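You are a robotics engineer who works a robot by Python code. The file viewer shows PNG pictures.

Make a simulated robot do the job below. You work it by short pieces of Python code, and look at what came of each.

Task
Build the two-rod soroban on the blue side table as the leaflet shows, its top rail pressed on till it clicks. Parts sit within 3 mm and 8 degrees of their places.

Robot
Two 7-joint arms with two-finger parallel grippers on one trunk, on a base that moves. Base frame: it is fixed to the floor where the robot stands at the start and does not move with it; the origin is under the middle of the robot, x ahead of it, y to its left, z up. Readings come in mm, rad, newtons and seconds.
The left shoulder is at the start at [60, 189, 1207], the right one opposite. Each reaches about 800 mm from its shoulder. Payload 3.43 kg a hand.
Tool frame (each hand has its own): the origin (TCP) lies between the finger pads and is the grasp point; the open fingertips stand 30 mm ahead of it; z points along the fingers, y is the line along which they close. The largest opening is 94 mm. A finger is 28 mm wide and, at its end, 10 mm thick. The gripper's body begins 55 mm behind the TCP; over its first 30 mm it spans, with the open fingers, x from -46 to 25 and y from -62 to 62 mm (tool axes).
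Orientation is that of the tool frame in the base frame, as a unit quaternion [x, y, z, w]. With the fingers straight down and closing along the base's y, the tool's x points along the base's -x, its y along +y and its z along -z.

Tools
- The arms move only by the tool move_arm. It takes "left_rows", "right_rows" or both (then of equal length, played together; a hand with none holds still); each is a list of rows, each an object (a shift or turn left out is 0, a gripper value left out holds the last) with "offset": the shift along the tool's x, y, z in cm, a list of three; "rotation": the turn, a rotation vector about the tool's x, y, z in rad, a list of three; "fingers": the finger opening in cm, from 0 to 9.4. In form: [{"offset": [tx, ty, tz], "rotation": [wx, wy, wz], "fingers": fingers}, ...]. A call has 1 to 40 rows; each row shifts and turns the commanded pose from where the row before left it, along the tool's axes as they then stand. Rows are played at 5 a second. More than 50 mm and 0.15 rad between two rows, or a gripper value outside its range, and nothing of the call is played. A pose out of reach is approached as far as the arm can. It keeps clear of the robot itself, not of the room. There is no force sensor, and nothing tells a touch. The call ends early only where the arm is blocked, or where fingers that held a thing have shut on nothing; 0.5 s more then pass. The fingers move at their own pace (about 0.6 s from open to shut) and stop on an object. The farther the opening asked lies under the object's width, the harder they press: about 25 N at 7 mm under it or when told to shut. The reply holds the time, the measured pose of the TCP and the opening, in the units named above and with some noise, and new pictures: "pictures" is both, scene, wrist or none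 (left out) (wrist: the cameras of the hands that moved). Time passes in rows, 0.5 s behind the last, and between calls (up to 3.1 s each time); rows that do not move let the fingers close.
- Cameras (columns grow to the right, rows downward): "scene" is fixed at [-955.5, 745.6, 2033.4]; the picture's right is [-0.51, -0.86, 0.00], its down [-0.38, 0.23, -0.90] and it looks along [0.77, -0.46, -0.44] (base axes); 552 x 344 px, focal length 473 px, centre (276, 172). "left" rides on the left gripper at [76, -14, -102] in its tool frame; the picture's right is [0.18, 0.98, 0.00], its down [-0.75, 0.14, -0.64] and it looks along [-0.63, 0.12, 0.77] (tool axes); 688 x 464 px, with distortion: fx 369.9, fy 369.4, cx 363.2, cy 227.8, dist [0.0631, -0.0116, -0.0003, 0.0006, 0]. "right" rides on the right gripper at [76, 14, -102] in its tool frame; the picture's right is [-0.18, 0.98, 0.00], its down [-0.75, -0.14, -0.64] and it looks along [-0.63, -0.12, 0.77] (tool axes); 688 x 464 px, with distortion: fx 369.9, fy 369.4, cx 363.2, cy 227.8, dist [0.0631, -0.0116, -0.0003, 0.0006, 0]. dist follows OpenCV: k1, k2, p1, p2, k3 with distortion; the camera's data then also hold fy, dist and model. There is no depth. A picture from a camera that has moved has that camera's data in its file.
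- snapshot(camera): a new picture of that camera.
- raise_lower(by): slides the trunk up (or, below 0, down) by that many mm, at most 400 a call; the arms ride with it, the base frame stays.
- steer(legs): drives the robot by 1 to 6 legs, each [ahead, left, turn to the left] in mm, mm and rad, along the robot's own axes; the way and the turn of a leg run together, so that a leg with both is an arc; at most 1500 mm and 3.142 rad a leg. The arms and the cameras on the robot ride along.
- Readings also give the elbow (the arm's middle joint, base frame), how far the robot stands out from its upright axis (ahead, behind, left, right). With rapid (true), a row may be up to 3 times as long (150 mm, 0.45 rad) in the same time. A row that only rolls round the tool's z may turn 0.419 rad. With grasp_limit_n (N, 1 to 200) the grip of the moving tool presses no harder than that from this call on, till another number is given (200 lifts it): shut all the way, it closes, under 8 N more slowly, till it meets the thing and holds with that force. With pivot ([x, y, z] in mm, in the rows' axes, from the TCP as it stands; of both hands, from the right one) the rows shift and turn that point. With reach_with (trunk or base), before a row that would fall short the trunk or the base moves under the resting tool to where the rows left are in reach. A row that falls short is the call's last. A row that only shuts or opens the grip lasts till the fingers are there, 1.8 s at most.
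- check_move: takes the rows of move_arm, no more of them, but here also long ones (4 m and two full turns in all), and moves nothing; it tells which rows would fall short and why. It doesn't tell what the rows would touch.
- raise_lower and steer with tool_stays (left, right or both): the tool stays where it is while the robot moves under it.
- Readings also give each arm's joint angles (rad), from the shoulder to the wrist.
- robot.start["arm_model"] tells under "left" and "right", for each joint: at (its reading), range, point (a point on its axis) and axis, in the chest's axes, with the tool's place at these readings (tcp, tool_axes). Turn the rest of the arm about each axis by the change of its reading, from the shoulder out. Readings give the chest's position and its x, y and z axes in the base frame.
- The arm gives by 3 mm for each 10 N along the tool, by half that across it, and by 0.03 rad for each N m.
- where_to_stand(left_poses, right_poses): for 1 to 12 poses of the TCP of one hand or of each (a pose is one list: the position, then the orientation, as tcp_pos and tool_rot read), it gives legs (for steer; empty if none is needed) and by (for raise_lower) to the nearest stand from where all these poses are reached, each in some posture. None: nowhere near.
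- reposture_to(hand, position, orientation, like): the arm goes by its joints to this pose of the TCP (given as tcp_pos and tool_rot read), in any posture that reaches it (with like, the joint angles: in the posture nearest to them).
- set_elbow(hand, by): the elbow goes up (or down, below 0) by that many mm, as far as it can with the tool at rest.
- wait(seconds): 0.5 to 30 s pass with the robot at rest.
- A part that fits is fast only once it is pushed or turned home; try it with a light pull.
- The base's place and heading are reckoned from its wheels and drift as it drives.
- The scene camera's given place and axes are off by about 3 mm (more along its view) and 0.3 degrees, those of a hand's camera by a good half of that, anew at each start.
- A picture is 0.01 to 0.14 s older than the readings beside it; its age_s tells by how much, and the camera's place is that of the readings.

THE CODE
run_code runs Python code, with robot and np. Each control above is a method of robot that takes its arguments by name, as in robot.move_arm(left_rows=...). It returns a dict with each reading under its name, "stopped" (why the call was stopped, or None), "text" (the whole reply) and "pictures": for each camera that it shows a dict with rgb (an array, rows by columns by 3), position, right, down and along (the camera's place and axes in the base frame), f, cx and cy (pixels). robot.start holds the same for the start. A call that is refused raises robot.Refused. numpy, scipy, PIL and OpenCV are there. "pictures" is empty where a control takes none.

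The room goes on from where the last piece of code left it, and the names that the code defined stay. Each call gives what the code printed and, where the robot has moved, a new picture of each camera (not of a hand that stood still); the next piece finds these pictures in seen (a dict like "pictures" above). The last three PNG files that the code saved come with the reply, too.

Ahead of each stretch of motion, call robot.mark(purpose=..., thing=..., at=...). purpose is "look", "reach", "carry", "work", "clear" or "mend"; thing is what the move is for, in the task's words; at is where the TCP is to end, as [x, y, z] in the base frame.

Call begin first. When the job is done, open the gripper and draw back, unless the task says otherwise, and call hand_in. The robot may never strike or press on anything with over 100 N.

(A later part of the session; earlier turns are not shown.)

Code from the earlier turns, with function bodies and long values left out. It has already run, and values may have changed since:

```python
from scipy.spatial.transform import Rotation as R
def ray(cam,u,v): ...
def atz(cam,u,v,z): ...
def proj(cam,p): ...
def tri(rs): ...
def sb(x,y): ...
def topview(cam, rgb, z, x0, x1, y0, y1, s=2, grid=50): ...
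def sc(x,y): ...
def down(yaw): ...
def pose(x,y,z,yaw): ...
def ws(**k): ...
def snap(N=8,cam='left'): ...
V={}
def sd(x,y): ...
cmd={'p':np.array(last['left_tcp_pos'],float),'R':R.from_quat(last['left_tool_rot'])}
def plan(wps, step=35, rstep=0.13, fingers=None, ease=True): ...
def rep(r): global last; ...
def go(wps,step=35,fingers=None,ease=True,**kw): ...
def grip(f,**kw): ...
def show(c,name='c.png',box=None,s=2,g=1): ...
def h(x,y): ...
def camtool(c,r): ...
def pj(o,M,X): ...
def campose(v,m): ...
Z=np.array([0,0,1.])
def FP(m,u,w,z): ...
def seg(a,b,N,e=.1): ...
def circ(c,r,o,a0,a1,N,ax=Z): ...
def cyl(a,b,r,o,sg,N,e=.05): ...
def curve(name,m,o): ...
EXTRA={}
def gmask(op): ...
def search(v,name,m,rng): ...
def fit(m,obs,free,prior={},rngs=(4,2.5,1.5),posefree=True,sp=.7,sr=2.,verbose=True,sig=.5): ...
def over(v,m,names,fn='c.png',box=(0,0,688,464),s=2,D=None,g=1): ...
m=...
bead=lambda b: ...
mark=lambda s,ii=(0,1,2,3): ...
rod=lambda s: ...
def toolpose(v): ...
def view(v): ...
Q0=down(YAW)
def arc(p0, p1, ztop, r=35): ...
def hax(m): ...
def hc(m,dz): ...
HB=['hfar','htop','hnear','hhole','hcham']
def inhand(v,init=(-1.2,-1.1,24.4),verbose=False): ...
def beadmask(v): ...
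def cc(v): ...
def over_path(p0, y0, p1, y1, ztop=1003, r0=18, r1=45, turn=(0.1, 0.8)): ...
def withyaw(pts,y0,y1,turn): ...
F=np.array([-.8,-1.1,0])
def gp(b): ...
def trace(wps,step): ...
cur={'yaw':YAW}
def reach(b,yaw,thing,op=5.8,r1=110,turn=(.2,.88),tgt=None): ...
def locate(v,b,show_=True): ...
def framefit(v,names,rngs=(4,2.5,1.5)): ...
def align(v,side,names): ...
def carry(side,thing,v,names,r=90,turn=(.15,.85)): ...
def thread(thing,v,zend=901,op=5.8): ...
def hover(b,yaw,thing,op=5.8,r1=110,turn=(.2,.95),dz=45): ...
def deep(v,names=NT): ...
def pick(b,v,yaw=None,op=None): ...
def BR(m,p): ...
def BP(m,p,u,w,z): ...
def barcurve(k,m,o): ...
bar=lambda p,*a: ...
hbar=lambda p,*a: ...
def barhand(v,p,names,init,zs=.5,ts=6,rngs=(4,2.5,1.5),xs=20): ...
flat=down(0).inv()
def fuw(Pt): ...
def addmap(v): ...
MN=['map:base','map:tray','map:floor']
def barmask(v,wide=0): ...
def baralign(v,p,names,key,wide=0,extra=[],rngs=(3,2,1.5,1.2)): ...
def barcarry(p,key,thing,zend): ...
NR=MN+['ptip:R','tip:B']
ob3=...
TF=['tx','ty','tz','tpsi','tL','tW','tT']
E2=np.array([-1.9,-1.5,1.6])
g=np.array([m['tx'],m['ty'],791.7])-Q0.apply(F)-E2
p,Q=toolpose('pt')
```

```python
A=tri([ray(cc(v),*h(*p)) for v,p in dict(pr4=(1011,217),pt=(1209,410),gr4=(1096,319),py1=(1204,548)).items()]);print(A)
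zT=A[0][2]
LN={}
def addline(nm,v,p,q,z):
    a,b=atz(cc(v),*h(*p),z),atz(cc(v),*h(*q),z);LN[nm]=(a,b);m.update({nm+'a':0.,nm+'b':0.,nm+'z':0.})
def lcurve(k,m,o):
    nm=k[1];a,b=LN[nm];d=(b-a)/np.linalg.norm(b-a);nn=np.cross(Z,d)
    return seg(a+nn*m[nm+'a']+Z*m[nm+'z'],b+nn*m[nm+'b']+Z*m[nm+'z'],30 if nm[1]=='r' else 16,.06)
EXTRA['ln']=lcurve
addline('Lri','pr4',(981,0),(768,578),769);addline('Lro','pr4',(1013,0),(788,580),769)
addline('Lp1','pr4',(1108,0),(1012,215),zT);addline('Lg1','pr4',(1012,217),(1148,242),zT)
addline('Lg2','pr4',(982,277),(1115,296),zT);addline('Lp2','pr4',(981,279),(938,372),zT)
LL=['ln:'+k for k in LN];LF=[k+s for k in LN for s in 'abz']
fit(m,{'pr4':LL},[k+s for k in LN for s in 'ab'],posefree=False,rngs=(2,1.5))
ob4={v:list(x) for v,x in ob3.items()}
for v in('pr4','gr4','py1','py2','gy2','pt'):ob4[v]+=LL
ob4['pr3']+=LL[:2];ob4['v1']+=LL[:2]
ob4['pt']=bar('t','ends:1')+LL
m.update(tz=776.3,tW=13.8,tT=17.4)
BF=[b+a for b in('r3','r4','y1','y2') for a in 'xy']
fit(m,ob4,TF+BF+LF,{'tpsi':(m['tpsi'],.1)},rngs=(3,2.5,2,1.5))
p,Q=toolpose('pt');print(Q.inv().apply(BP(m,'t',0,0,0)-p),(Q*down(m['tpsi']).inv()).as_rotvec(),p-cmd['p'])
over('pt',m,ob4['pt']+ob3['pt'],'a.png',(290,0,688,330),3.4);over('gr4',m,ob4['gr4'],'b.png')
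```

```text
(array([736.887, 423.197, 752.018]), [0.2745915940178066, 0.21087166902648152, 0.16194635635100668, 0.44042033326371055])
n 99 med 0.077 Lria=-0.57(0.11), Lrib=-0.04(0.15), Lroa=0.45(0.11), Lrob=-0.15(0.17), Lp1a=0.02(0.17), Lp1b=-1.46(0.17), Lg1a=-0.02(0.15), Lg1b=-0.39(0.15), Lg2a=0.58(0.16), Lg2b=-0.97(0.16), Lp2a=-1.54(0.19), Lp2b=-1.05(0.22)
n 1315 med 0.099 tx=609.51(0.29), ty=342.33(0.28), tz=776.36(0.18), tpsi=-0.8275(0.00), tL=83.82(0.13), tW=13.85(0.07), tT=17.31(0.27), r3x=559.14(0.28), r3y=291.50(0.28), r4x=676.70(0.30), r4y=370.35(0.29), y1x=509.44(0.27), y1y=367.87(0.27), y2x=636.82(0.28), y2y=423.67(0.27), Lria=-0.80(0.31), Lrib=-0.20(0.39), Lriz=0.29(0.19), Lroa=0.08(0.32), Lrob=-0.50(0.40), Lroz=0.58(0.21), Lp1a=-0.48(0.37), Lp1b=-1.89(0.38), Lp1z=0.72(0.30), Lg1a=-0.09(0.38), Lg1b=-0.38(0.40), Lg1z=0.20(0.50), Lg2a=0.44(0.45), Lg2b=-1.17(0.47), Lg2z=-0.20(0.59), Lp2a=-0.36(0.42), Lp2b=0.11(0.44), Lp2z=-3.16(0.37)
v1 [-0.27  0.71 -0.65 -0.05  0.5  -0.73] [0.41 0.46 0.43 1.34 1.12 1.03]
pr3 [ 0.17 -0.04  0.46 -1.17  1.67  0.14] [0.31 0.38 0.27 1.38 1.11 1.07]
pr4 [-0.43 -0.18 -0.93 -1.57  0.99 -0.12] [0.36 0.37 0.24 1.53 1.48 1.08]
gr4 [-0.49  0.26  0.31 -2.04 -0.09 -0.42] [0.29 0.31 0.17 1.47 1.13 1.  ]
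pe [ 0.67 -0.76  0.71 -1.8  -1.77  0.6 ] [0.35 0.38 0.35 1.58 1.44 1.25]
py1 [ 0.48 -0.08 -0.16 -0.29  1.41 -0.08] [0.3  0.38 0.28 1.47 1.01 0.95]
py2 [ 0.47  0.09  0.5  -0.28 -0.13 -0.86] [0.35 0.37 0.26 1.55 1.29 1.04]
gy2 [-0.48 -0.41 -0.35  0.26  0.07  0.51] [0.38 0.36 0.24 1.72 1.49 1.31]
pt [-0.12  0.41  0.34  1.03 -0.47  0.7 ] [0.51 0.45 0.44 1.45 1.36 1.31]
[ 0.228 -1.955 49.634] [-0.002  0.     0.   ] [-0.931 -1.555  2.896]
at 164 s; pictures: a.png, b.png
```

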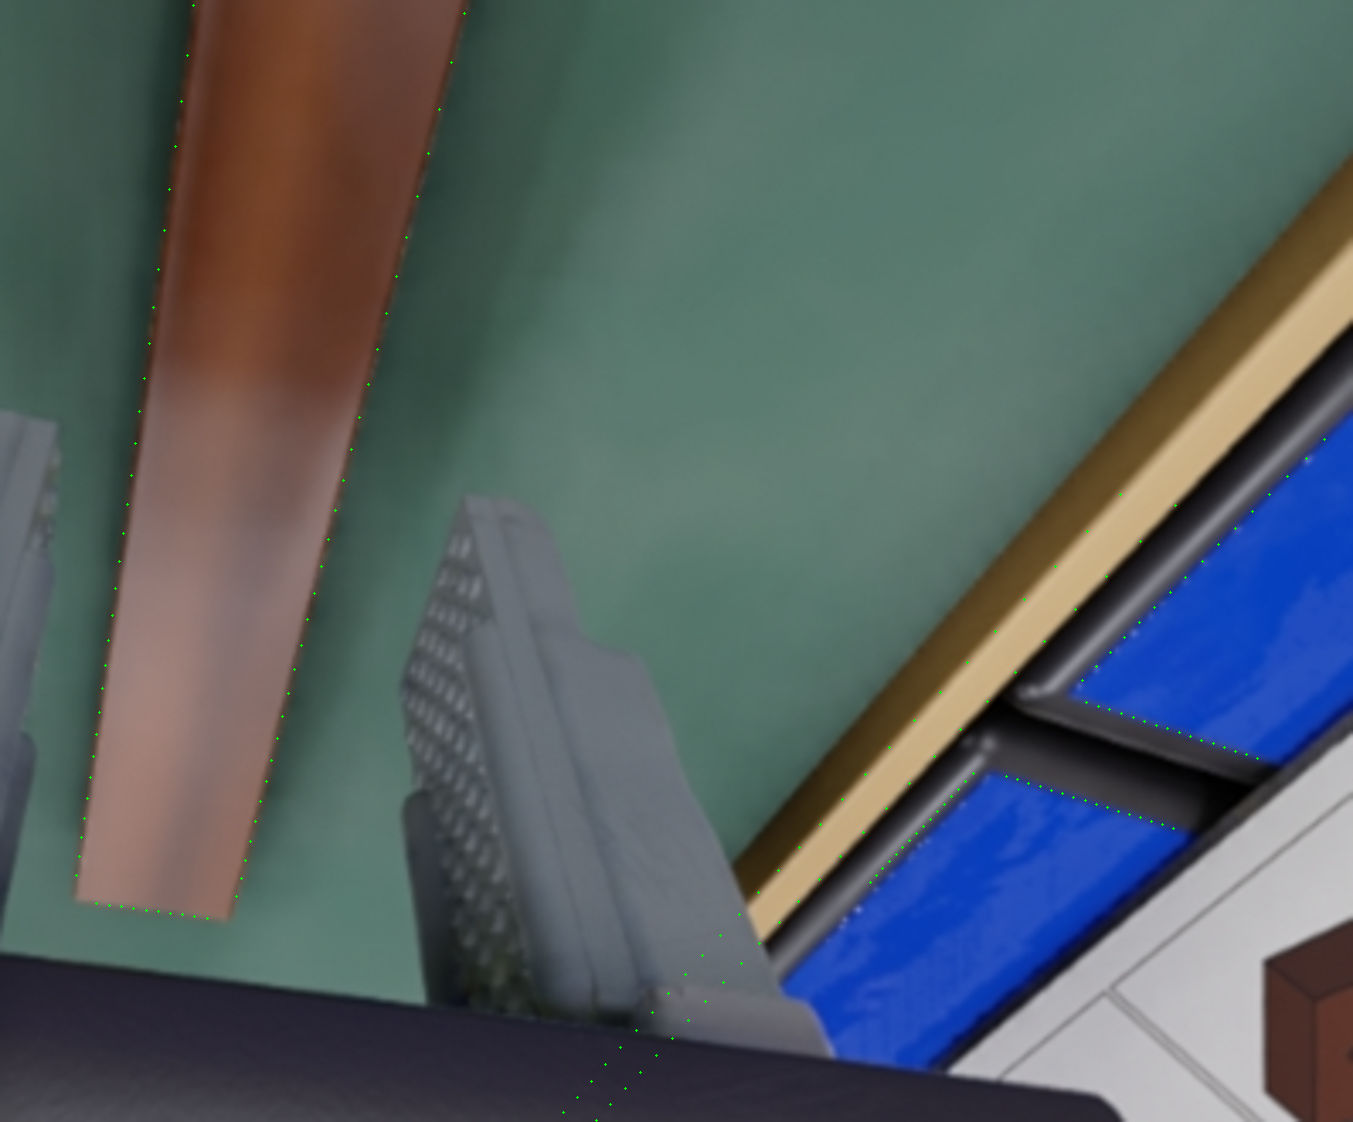

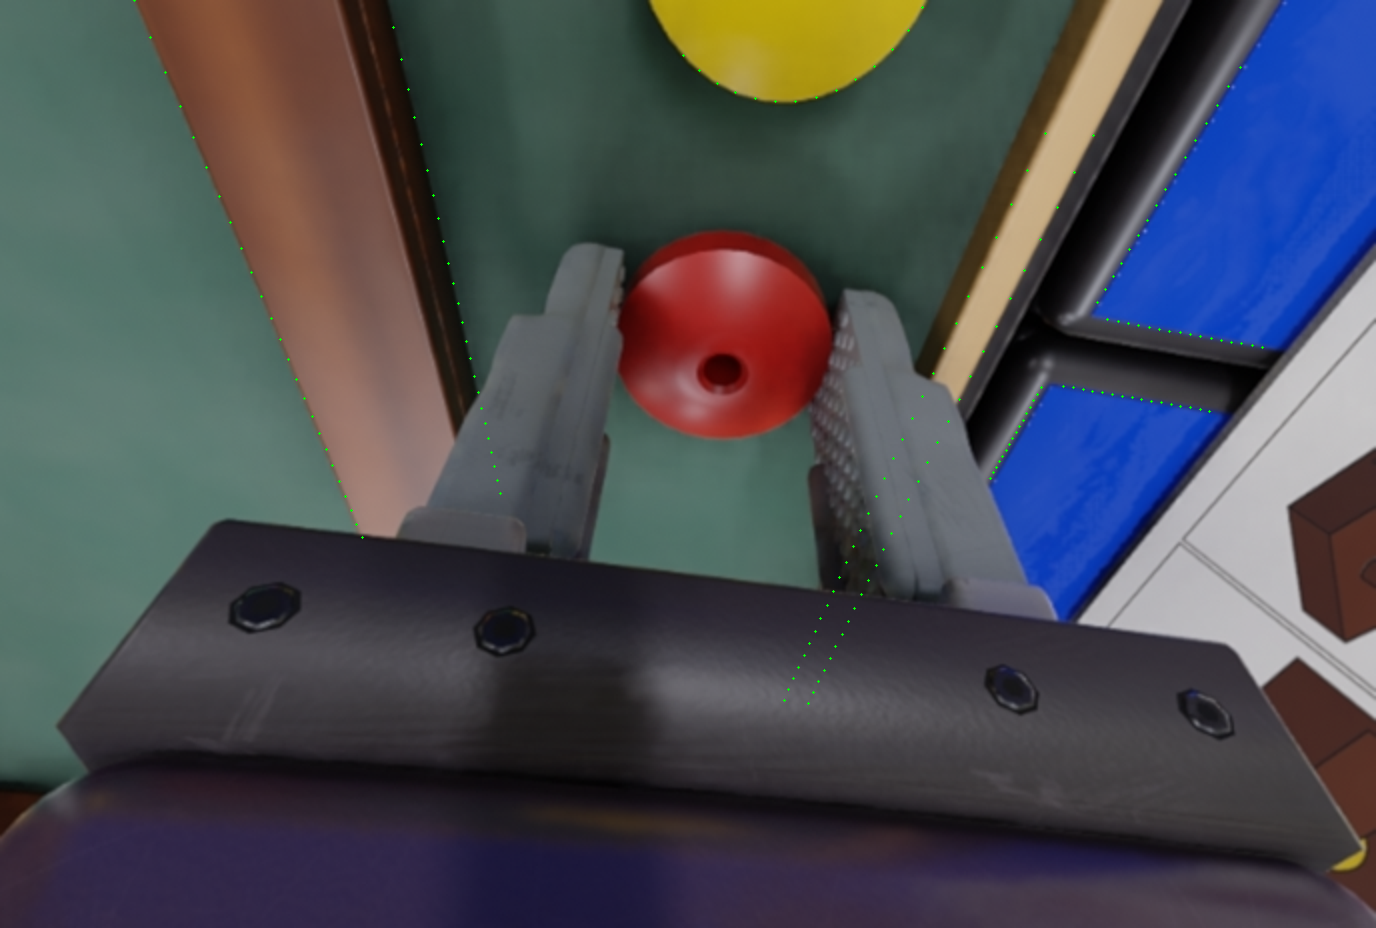

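```python
p,Q=toolpose('pt');d=BP(m,'t',0,0,0)-(p+Q.apply(F+[.3,0,15.2]))
go([(cmd['p']+d,cmd['R'])],step=15)
view('gt0')
r=grip(0,grasp_limit_n=35);view('gt')
ob4['gt0']=LL+bar('t','shd:1:-60:50');ob4['gt']=list(LL)
fit(m,ob4,TF+BF+LF,{'tpsi':(m['tpsi'],.1)},rngs=(3,2,1.5))
for v in('gt0','gt'):
    p,Q=toolpose(v);print(v,Q.inv().apply(BP(m,'t',0,0,0)-p),(Q*down(m['tpsi']).inv()).as_rotvec()*1e3,p-cmd['p'])
over('gt',m,ob4['gt']+ob3['pt'],'a.png',(290,0,688,330),3.4)
```

```text
t 165.7 tcp [609.  343.7 790.7] err [-1.9 -1.3  2. ] rerr [-0.002  0.001 -0.   ] open 44.2 chest [221.8, -158.9, 1207.2] stop None
gt0 camTCP [610.13 342.06 791.76] err [-0.79 -2.96  3.1 ] [-0.     0.002 -0.002]
t 166.2 tcp [609.  344.1 790.8] err [-1.9 -0.9  2.1] rerr [-0.002  0.001 -0.   ] open 27.4 chest [221.7, -158.9, 1207.2] stop None
gt camTCP [610.11 342.48 791.93] err [-0.81 -2.55  3.26] [-0.001  0.004 -0.002]
n 1488 med 0.102 tx=609.56(0.27), ty=342.17(0.26), tz=776.38(0.18), tpsi=-0.8280(0.00), tL=83.83(0.13), tW=13.83(0.07), tT=17.37(0.27), r3x=559.17(0.26), r3y=291.34(0.26), r4x=676.79(0.28), r4y=370.18(0.26), y1x=509.47(0.25), y1y=367.75(0.26), y2x=636.92(0.26), y2y=423.53(0.25), Lria=-0.82(0.29), Lrib=-0.28(0.36), Lriz=0.39(0.18), Lroa=0.10(0.30), Lrob=-0.51(0.37), Lroz=0.58(0.19), Lp1a=-0.48(0.35), Lp1b=-1.88(0.36), Lp1z=0.72(0.26), Lg1a=-0.33(0.36), Lg1b=-0.61(0.38), Lg1z=0.19(0.49), Lg2a=0.20(0.43), Lg2b=-1.41(0.44), Lg2z=-0.20(0.56), Lp2a=-0.14(0.38), Lp2b=0.12(0.39), Lp2z=-3.40(0.30)
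v1 [-0.32  0.58 -0.6  -0.07  0.39 -1.04] [0.4  0.46 0.43 1.33 1.12 1.01]
pr3 [ 0.14 -0.17  0.46 -1.22  1.35 -0.09] [0.29 0.38 0.27 1.37 1.1  1.05]
pr4 [-0.37 -0.27 -0.86 -1.82  0.86 -0.38] [0.35 0.36 0.24 1.51 1.46 1.02]
gr4 [-0.43  0.14  0.34 -2.19 -0.31 -0.72] [0.28 0.29 0.17 1.47 1.12 0.97]
pe [ 0.67 -0.86  0.74 -1.8  -1.77  0.23] [0.34 0.37 0.35 1.57 1.44 1.23]
py1 [ 0.53 -0.16 -0.09 -0.26  1.49 -0.46] [0.28 0.37 0.28 1.43 0.95 0.91]
py2 [ 0.56 -0.01  0.54 -0.37 -0.17 -1.06] [0.34 0.36 0.26 1.54 1.28 1.01]
gy2 [-0.42 -0.51 -0.34  0.13 -0.11  0.26] [0.37 0.35 0.24 1.72 1.48 1.29]
pt [0.06 0.36 0.44 0.91 0.02 0.1 ] [0.49 0.44 0.43 1.4  1.27 1.27]
gt0 [ 0.13  0.49 -1.32 -0.12  0.73  1.51] [0.32 0.4  0.32 1.52 1.35 1.31]
gt [-0.54  0.42 -0.62  0.08  0.75  1.5 ] [0.53 0.43 0.5  1.52 1.34 1.45]
gt0 [ 0.103 -0.796 14.022] [-0.147  2.96  -0.183] [-0.663 -2.391  1.733]
gt [-0.639 -0.509 14.881] [-0.908  4.261  0.066] [-1.355 -2.027  2.593]
at 166 s; pictures: scene, left, a.png
```

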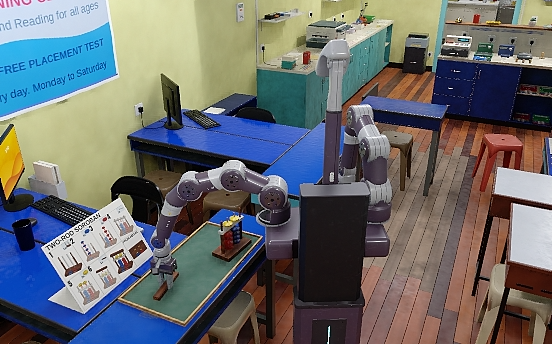

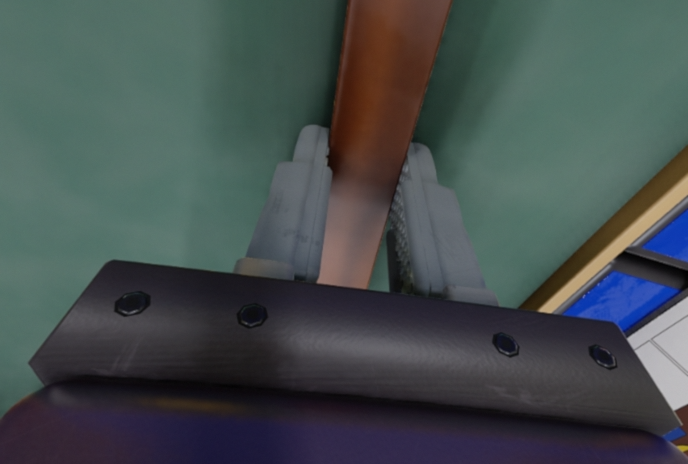

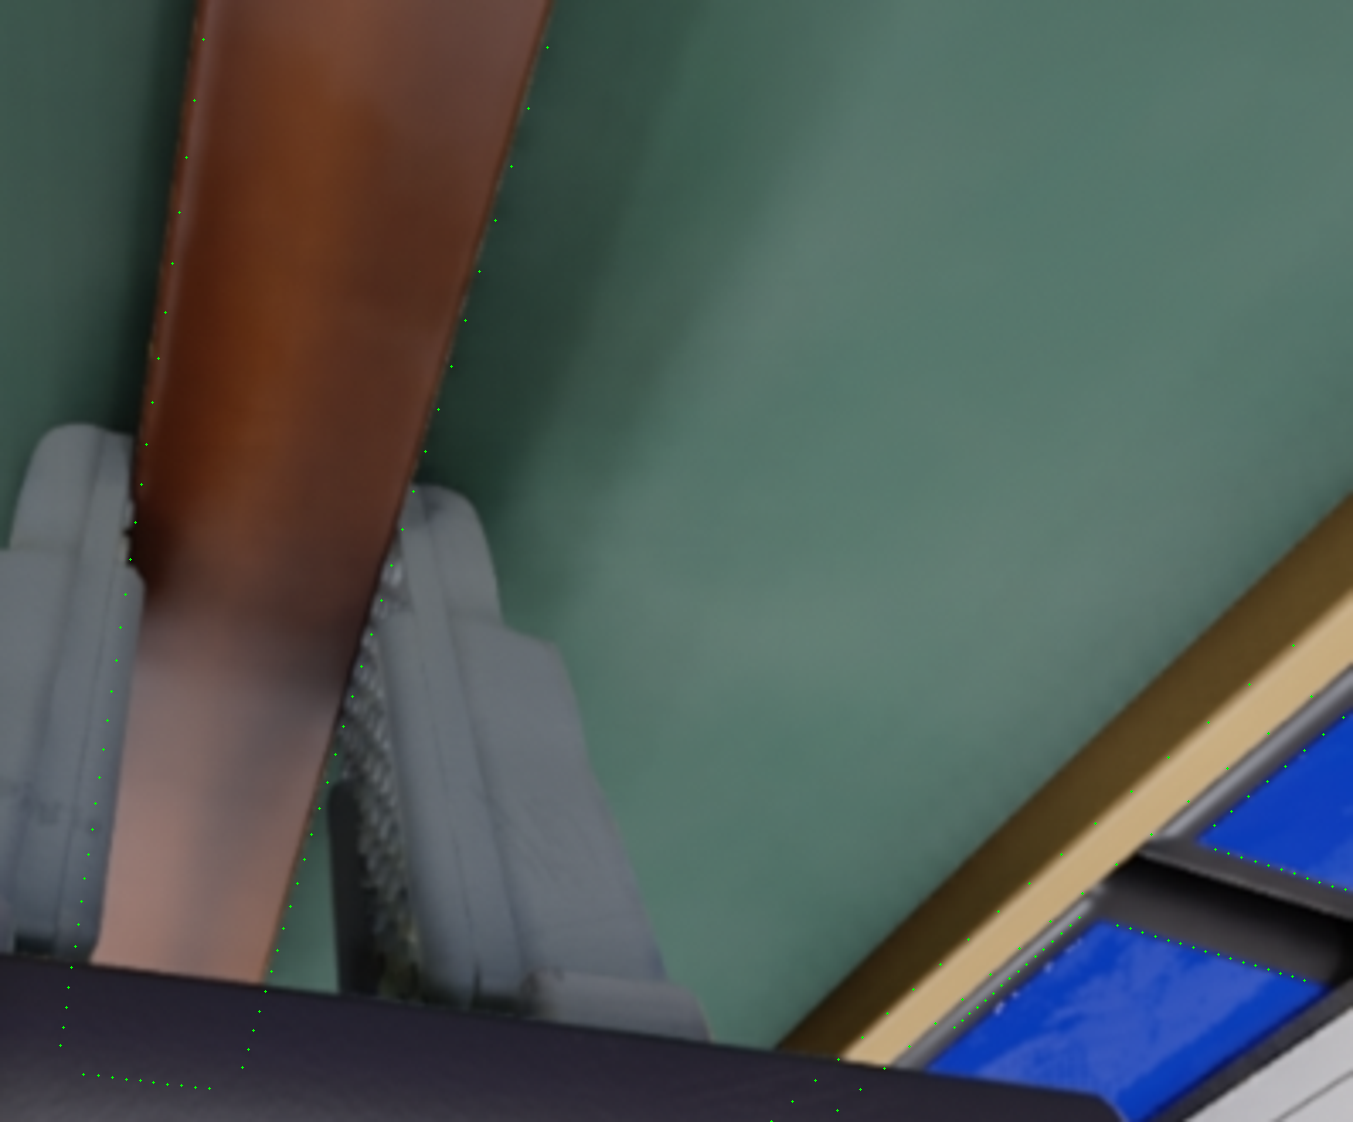

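```python
HT=hbar('th','shd:1:-55:-20','shd:-1:-55:-22','shd:1:25:52')
T0=(np.array([-.1,-1.2,14.3]),flat*R.from_rotvec([0,-.001,.0008]))
print(barhand('gt','th',HT,T0,rngs=(2,1.5)))
cur['t']=T0
def railalign(v,rngs=(3,2,1.5,1.2)):
    barmask(v,10);framefit(v,MN,rngs);barhand(v,'th',HT,T0,rngs=(4,2,1.5),zs=2,ts=15)
    P_,Q=toolpose(v);print('cmd err',P_-cmd['p'],(Q*cmd['R'].inv()).as_rotvec()*1e3)
    offs=[P_+Q.apply(T0[0]+T0[1].apply([s*68,0,-m['tT']]))-FP(m,s*68,0,m['hp']) for s in(-1,1)]
    print('OFFSETS at posts (rigid grip)',offs)
    over(v,m,MN+HT,'a.png');return offs
barcarry('th','t','top rail',969.)
view('ct');offs=railalign('ct')
```

```text
n 19 med 0.215 thx=608.63(13.39), thy=341.53(14.78), thz=777.03(0.38), thpsi=-0.8348(0.00), thra=-3.69(3.99), thrb=2.17(5.73)
gt bar in tool [-0.486 -1.627 14.234] [ 0.073 -0.018 -6.885]
(array([-0.486, -1.627, 14.234]), Rotation.from_matrix(array([[-1.   , -0.007,  0.   ],
                            [-0.007,  1.   , -0.   ],
                            [-0.   , -0.   , -1.   ]])))
t 170.5 tcp [703.8  -7.6 987.3] err [-1.5 -3.2  2.3] rerr [0.    0.    0.006] open 27.4 chest [222.6, -161.1, 1207.4] stop None
ct camTCP [705.41  -6.66 989.12] err [ 0.1  -2.29  4.1 ] [-0.002  0.002  0.006]
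n 2030 med 0.164 
ct [-0.28 -0.13 -0.73 -0.25  1.26 -0.47] [0.13 0.12 0.07 0.15 0.23 0.15]
n 22 med 0.127 thx=703.70(9.21), thy=-7.52(17.75), thz=974.25(0.58), thpsi=-1.0919(0.00), thra=-3.91(4.00), thrb=3.34(12.49)
ct bar in tool [-0.008 -1.388 14.095] [ 0.011  3.682 -0.676]
cmd err [-0.333 -2.466  3.328] [-2.107  3.328  5.5  ]
OFFSETS at posts (rigid grip) [array([-0.257, -1.274,  7.642]), array([ 0.203, -1.035,  7.824])]
at 170 s; pictures: scene, left, a.png
```

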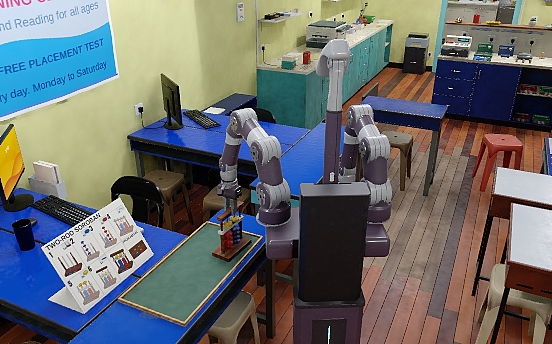

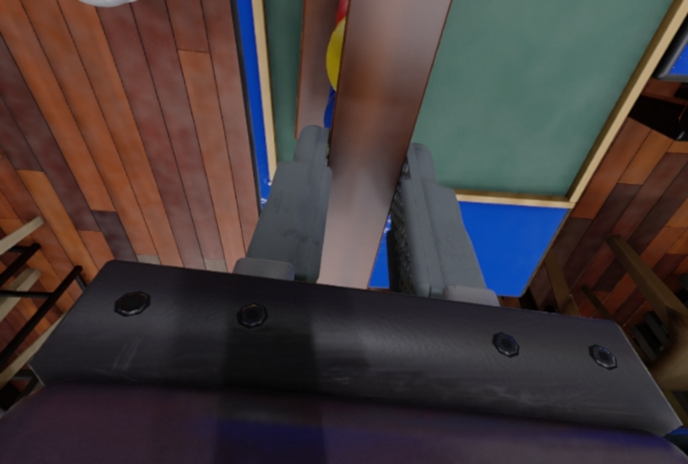

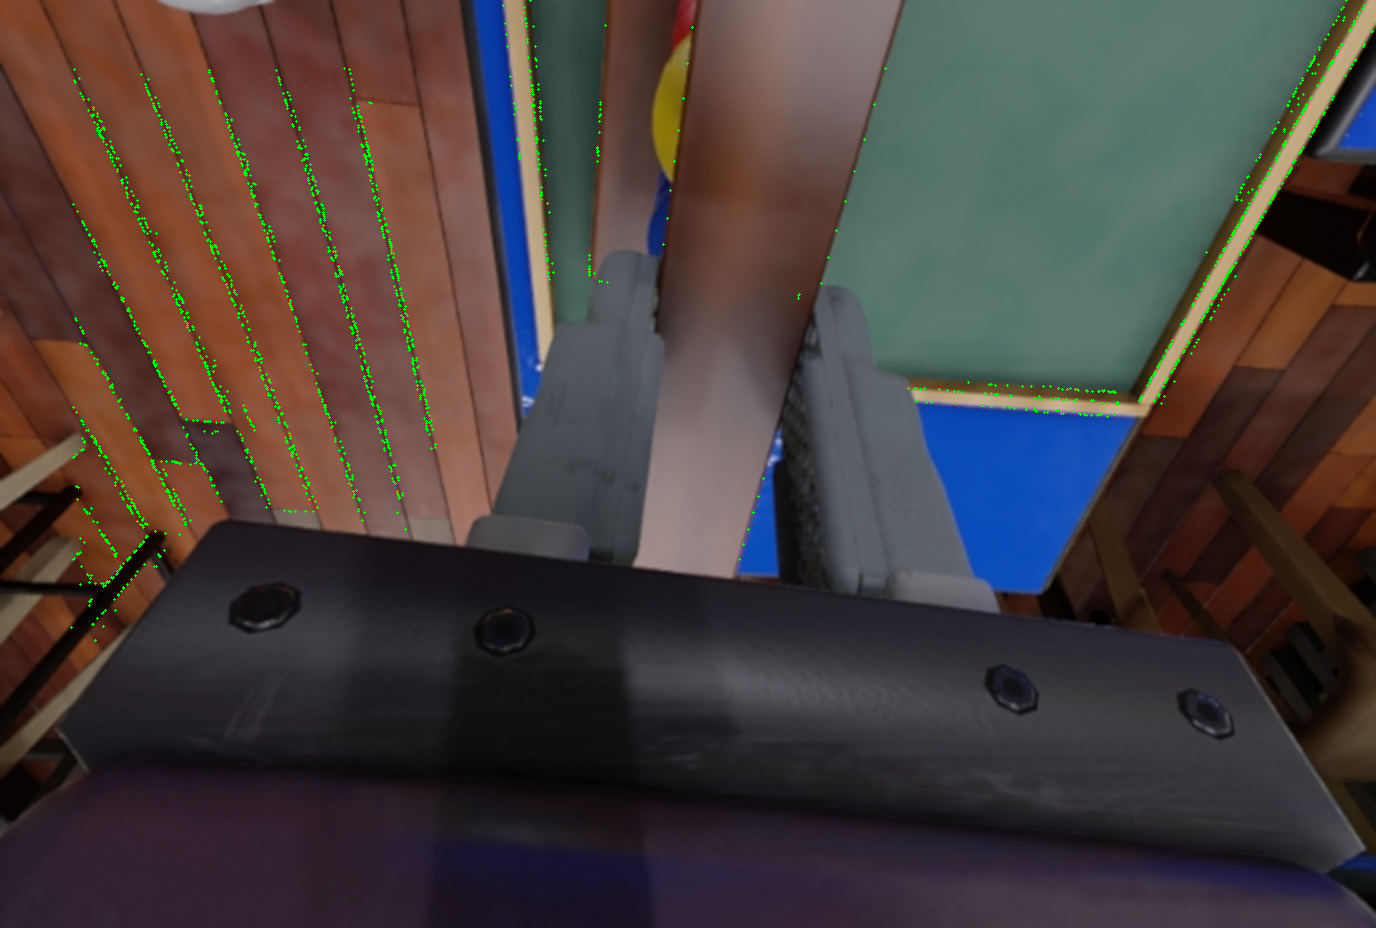

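```python
go([(cmd['p']+[.15,1.2,-3],cmd['R']),(cmd['p']+[.15,1.2,-14],cmd['R'])],step=4)
view('ct2');offs=railalign('ct2')
```

```text
t 172.0 tcp [704.2  -5.3 973.5] err [-1.3 -2.1  2.5] rerr [-0.001  0.003  0.003] open 27.4 chest [222.2, -161.4, 1207.3] stop None
ct2 camTCP [704.93  -4.26 975.18] err [-0.53 -1.09  4.17] [-0.002  0.004  0.005]
n 2022 med 0.179 
ct2 [ 0.67 -0.71 -1.47 -1.22  1.02 -1.67] [0.13 0.12 0.07 0.15 0.23 0.15]
n 21 med 0.111 thx=704.15(9.18), thy=-5.98(17.76), thz=959.69(0.60), thpsi=-1.0935(0.00), thra=-6.00(4.00), thrb=3.34(12.47)
ct2 bar in tool [-0.148 -1.392 14.057] [ 0.013  3.28  -0.335]
cmd err [-0.067 -1.999  2.728] [-2.699  5.375  3.573]
OFFSETS at posts (rigid grip) [array([ 0.21 ,  0.437, -6.927]), array([ 0.437,  0.555, -6.801])]
at 172 s; pictures: scene, left, a.png
```

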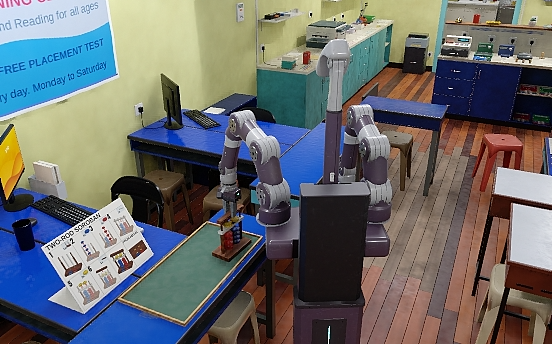

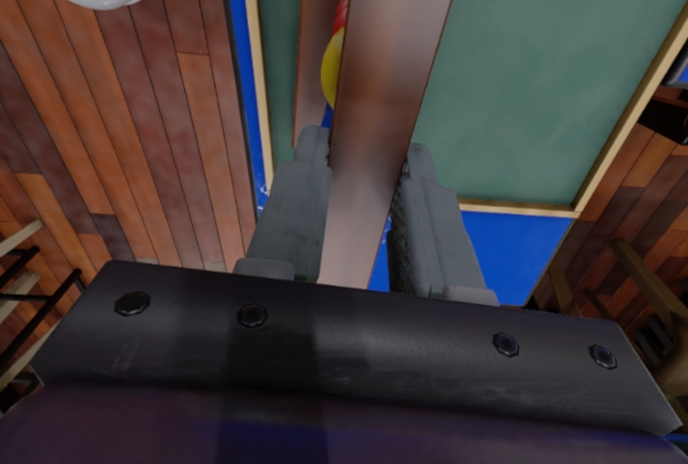

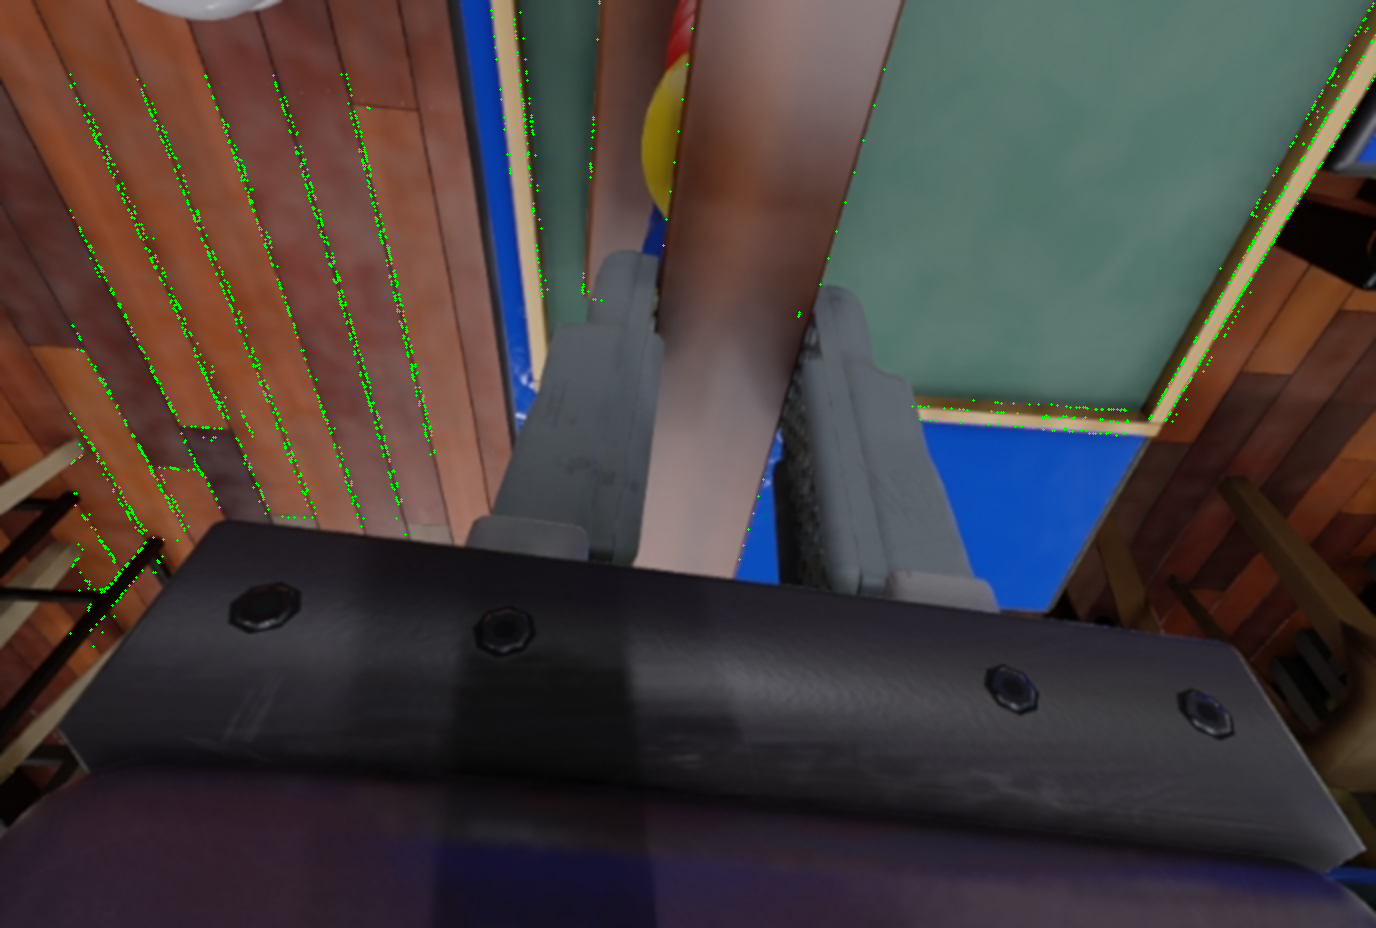

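```python
robot.mark(purpose='work',thing='top rail',at=[float(cmd['p'][0]),float(cmd['p'][1]),968.])
go([(cmd['p']+[-.1,-.2,-9],cmd['R'])],step=3)
view('ct3');offs=railalign('ct3')
```

```text
t 173.2 tcp [703.3  -5.  970.9] err [-2.1 -1.6  8.9] rerr [-0.001  0.003  0.003] open 27.4 chest [219.8, -161.2, 1207.1] stop None
ct3 camTCP [703.77  -5.71 972.07] err [-1.6  -2.34 10.06] [-0.001  0.004  0.004]
n 2014 med 0.181 
ct3 [ 1.26  0.61 -1.07 -1.13  0.62  0.07] [0.12 0.12 0.06 0.15 0.22 0.14]
n 21 med 0.116 thx=703.73(9.18), thy=-5.98(17.76), thz=956.94(0.59), thpsi=-1.0937(0.00), thra=-4.48(4.00), thrb=4.26(12.41)
ct3 bar in tool [-0.108 -1.382 14.103] [ 0.014  3.952 -1.445]
cmd err [-0.391 -1.846  9.026] [-1.781  4.139  4.475]
OFFSETS at posts (rigid grip) [array([-0.229,  0.39 , -9.615]), array([ 0.106,  0.564, -9.522])]
at 173 s; pictures: scene, a.png
```

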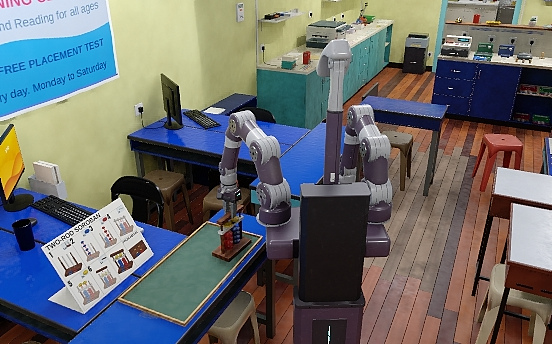

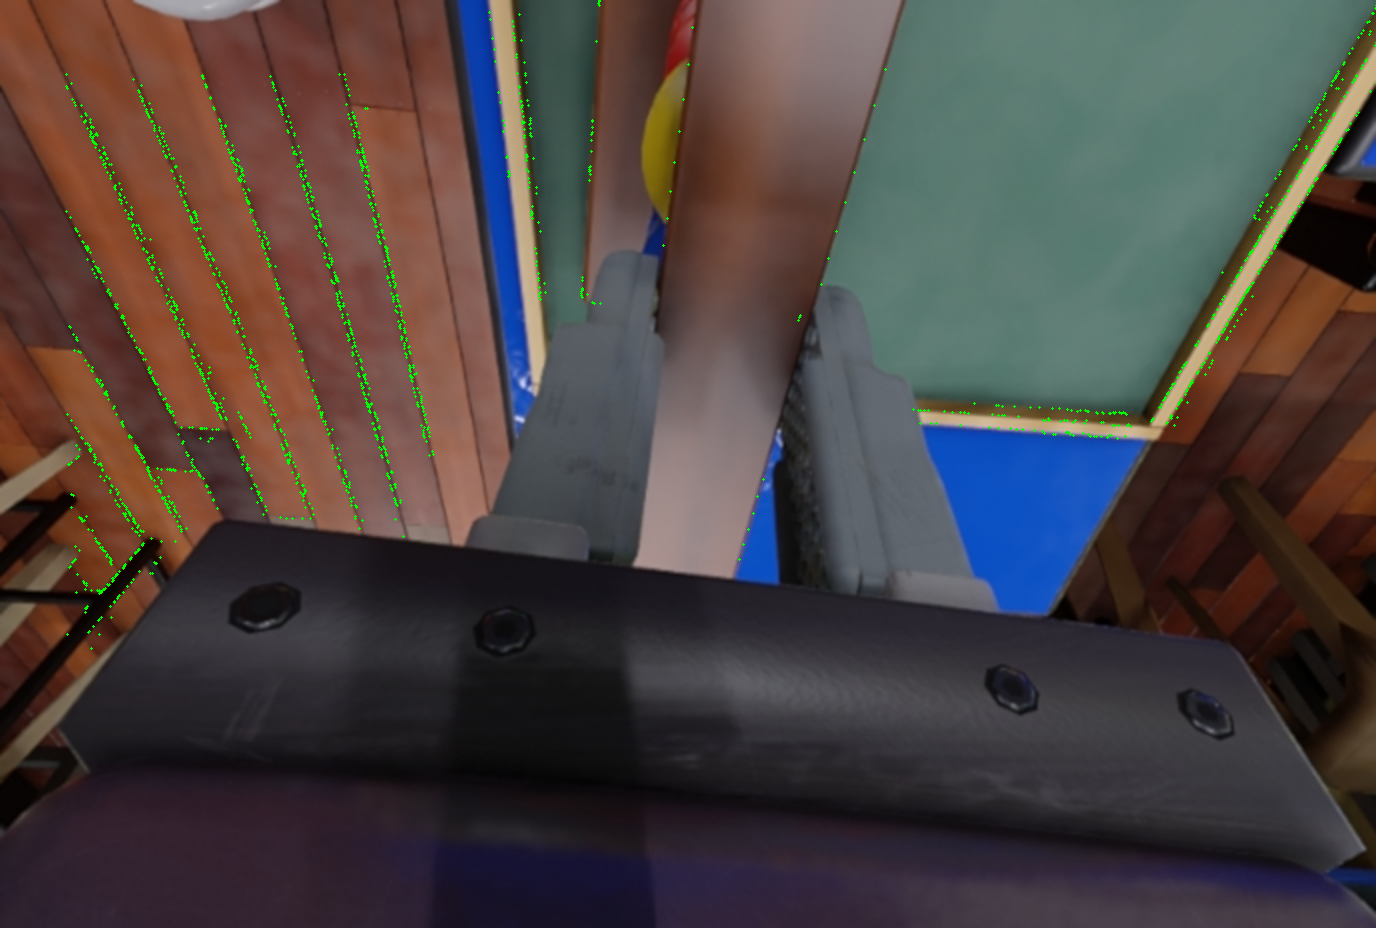

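```python
o,M=campose('gy2',m)
for dz in(8,9,10,11,12,13):
    print(dz,(pj(o,M,np.array([BP(m,'t',-m['tL'],m['tW'],-m['tT']+dz),BP(m,'t',-m['tL'],-m['tW'],-m['tT']+dz)]))+.5-[40,20]).ravel()*4)
print('seen (517,129),(148,101)')
go([(cmd['p']+[0,0,-4.5],cmd['R'])],step=2)
view('ct4');offs=railalign('ct4')
```

```text
8 [524.255 120.066 155.124  94.329]
9 [519.214 123.591 147.489  97.706]
10 [514.106 127.161 139.751 101.126]
11 [508.93  130.777 131.905 104.591]
12 [503.684 134.439 123.952 108.101]
13 [498.368 138.148 115.887 111.658]
seen (517,129),(148,101)
t 174.3 tcp [703.3  -4.2 968.2] err [-2.1 -0.8 10.7] rerr [-0.002 -0.003  0.006] open 27.9 chest [219.3, -160.9, 1206.9] stop None
ct4 camTCP [704.07  -5.02 968.29] err [-1.29 -1.64 10.77] [ 0.001 -0.003  0.005]
n 2012 med 0.173 
ct4 [ 1.22 -0.32  0.3  -1.85  1.83 -1.12] [0.12 0.12 0.07 0.15 0.23 0.14]
n 21 med 0.179 thx=703.24(9.20), thy=-4.83(17.66), thz=956.28(0.66), thpsi=-1.0918(0.00), thra=0.79(4.00), thrb=0.40(12.38)
ct4 bar in tool [ 1.508 -1.264 12.333] [0.1   1.722 1.01 ]
cmd err [-0.324 -2.204 11.102] [-0.862 -1.223  3.854]
OFFSETS at posts (rigid grip) [array([  0.045,   0.082, -12.156]), array([  0.305,   0.217, -11.84 ])]
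at 174 s; pictures: scene, a.png
```

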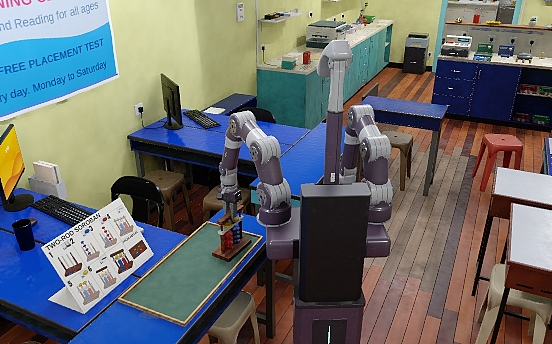

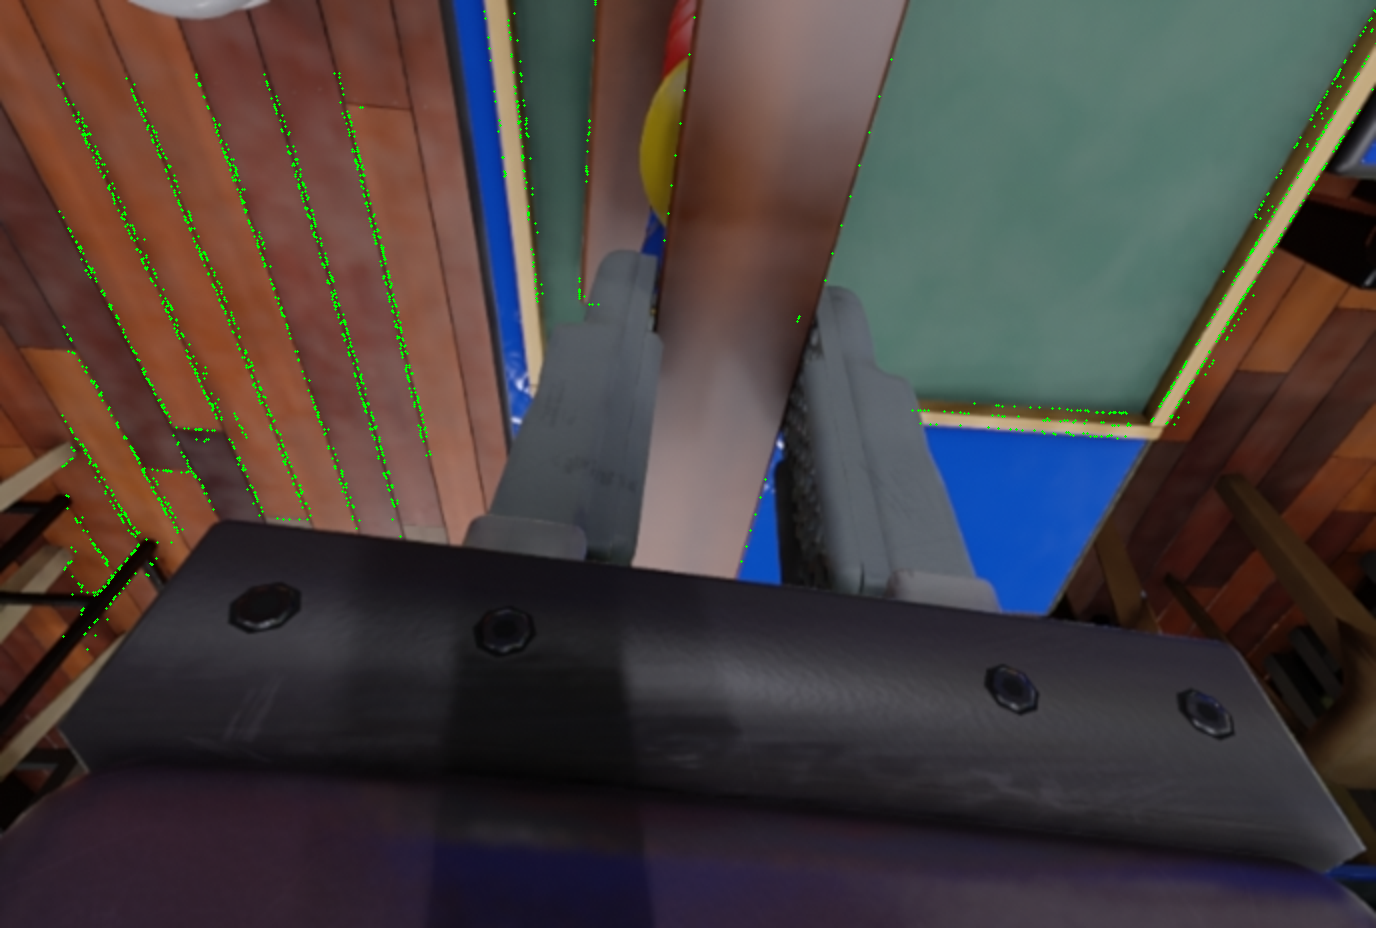

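```python
robot.mark(purpose='work',thing='top rail',at=[float(cmd['p'][0]),float(cmd['p'][1]),971.])
go([(np.r_[cmd['p'][:2],969.2],cmd['R'])],step=4)
view('ct5');offs=railalign('ct5')
EXTRA['hyb']=lambda k,m,o:circ(FP(m,-m['d']+m['yu'],m['yw'],m['yz']),21,o,*YA,24)
o,M=campose('ct4',m);m.update(yu=0,yw=0,yz=132)
for YA in((40,115),(-115,-40)):
    if pj(o,M,curve('hyb',m,o)[0])[:,0].mean()<350:break
for v in('ct','ct2','ct3','ct4','ct5'):
    m.update(yu=0,yw=0,yz=132);fit(m,{v:['hyb']},['yw','yz'],posefree=False,rngs=(3,2,1.5))
show(np.concatenate([V[v]['rgb'][0:170,270:370] for v in('ct2','ct3','ct4','ct5')],1),'b.png',s=3.5)
```

```text
t 175.2 tcp [703.4  -4.2 968.2] err [-2.  -0.8 -1. ] rerr [-0.002 -0.003  0.006] open 27.4 chest [223.1, -160.9, 1205.1] stop None
ct5 camTCP [704.22  -4.93 968.36] err [-1.14 -1.55 -0.84] [ 0.001 -0.003  0.005]
n 2010 med 0.178 
ct5 [ 1.04 -0.43  0.12 -1.66  1.26 -0.8 ] [0.12 0.12 0.06 0.15 0.22 0.14]
n 20 med 0.067 thx=703.91(9.20), thy=-6.12(17.75), thz=956.68(0.58), thpsi=-1.0926(0.00), thra=0.87(4.00), thrb=2.82(12.26)
ct5 bar in tool [ 0.063 -1.298 11.844] [ 0.126  4.054 -0.047]
cmd err [-0.285 -2.195 -0.68 ] [-0.758 -1.227  4.169]
OFFSETS at posts (rigid grip) [array([  0.066,   0.084, -12.245]), array([  0.363,   0.238, -11.941])]
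n 23 med 0.164 yw=-0.43(0.07), yz=133.38(0.53)
n 22 med 0.181 yw=-0.24(0.07), yz=133.85(0.45)
n 22 med 0.132 yw=-0.25(0.07), yz=133.92(0.46)
n 22 med 0.087 yw=-0.24(0.07), yz=133.90(0.46)
n 22 med 0.094 yw=-0.20(0.07), yz=134.05(0.45)
at 175 s; pictures: scene, a.png, b.png
```

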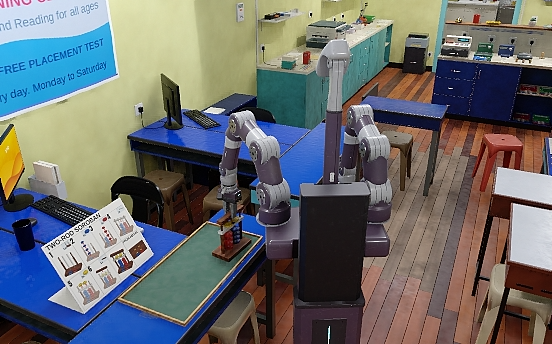

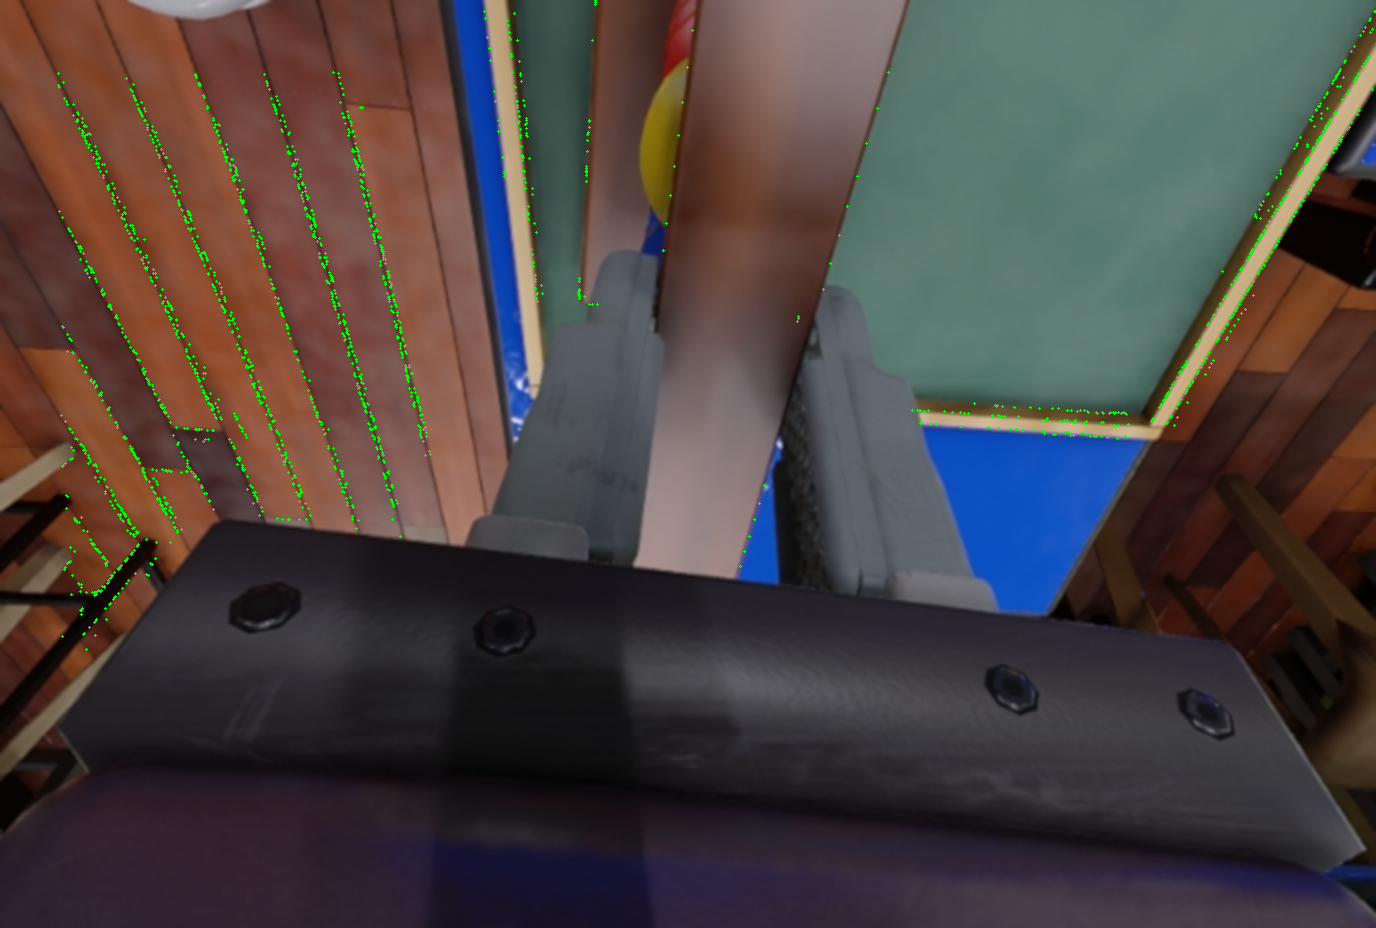

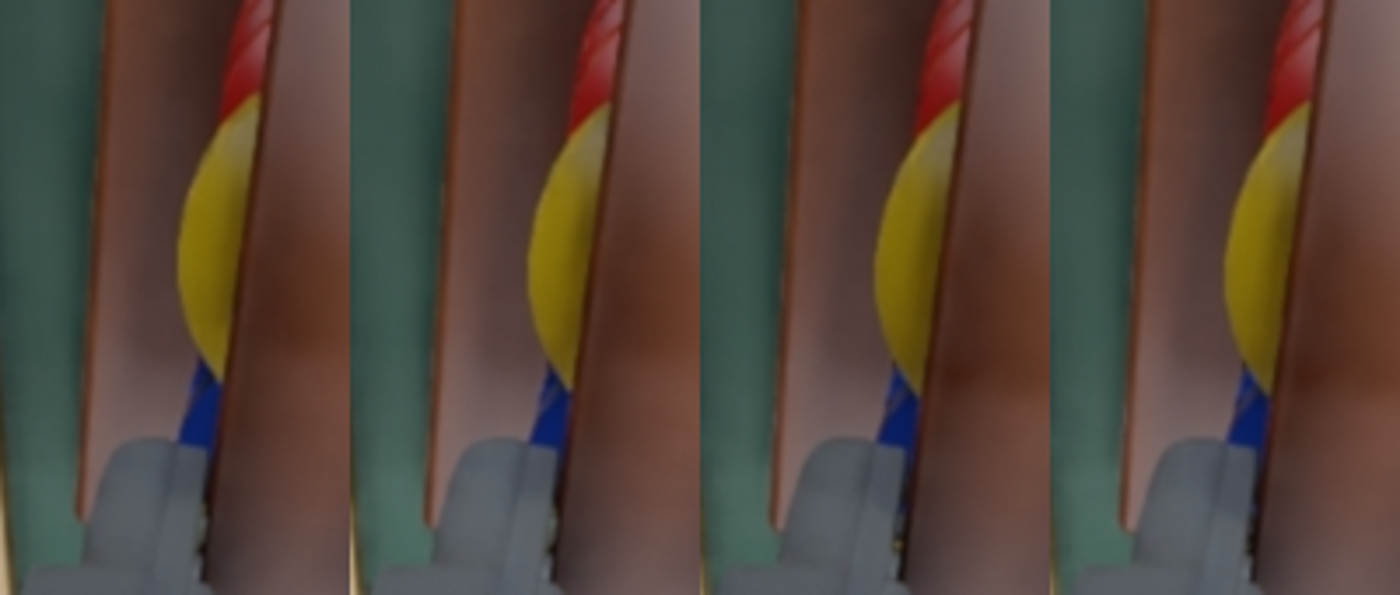

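```python
go([(cmd['p']+[0,0,4],cmd['R'])],step=1.2,grasp_limit_n=7)
view('ct6');T0=(np.array([-.1,-1.2,13.5]),T0[1]);offs=railalign('ct6')
m.update(yu=0,yw=0,yz=134);fit(m,{'ct6':['hyb']},['yw','yz'],posefree=False,rngs=(4,2,1.5))
show(np.concatenate([V[v]['rgb'][0:170,270:470] for v in('ct5','ct6')],1),'b.png',s=3.5)
```

```text
t 176.4 tcp [704.8  -5.5 974.7] err [-0.6 -2.1  1.5] rerr [-0.003 -0.001  0.006] open 27.8 chest [222.6, -161.1, 1205.6] stop None
ct6 camTCP [704.77  -5.27 974.88] err [-0.59 -1.9   1.68] [-0.001 -0.001  0.005]
n 2030 med 0.185 
ct6 [ 0.82  0.2   0.61 -0.31  1.17 -0.88] [0.12 0.12 0.06 0.15 0.22 0.14]
n 21 med 0.116 thx=704.22(9.21), thy=-5.87(17.75), thz=961.61(0.59), thpsi=-1.0924(0.00), thra=-0.58(4.00), thrb=0.38(12.46)
ct6 bar in tool [-0.089 -1.389 13.853] [-0.019  1.06   0.005]
cmd err [ 0.055 -1.768  2.258] [-0.864  0.182  4.248]
OFFSETS at posts (rigid grip) [array([ 0.356,  0.505, -4.468]), array([ 0.664,  0.665, -4.239])]
n 22 med 0.133 yw=-0.03(0.07), yz=133.88(0.48)
at 176 s; pictures: scene, left, a.png, b.png
```

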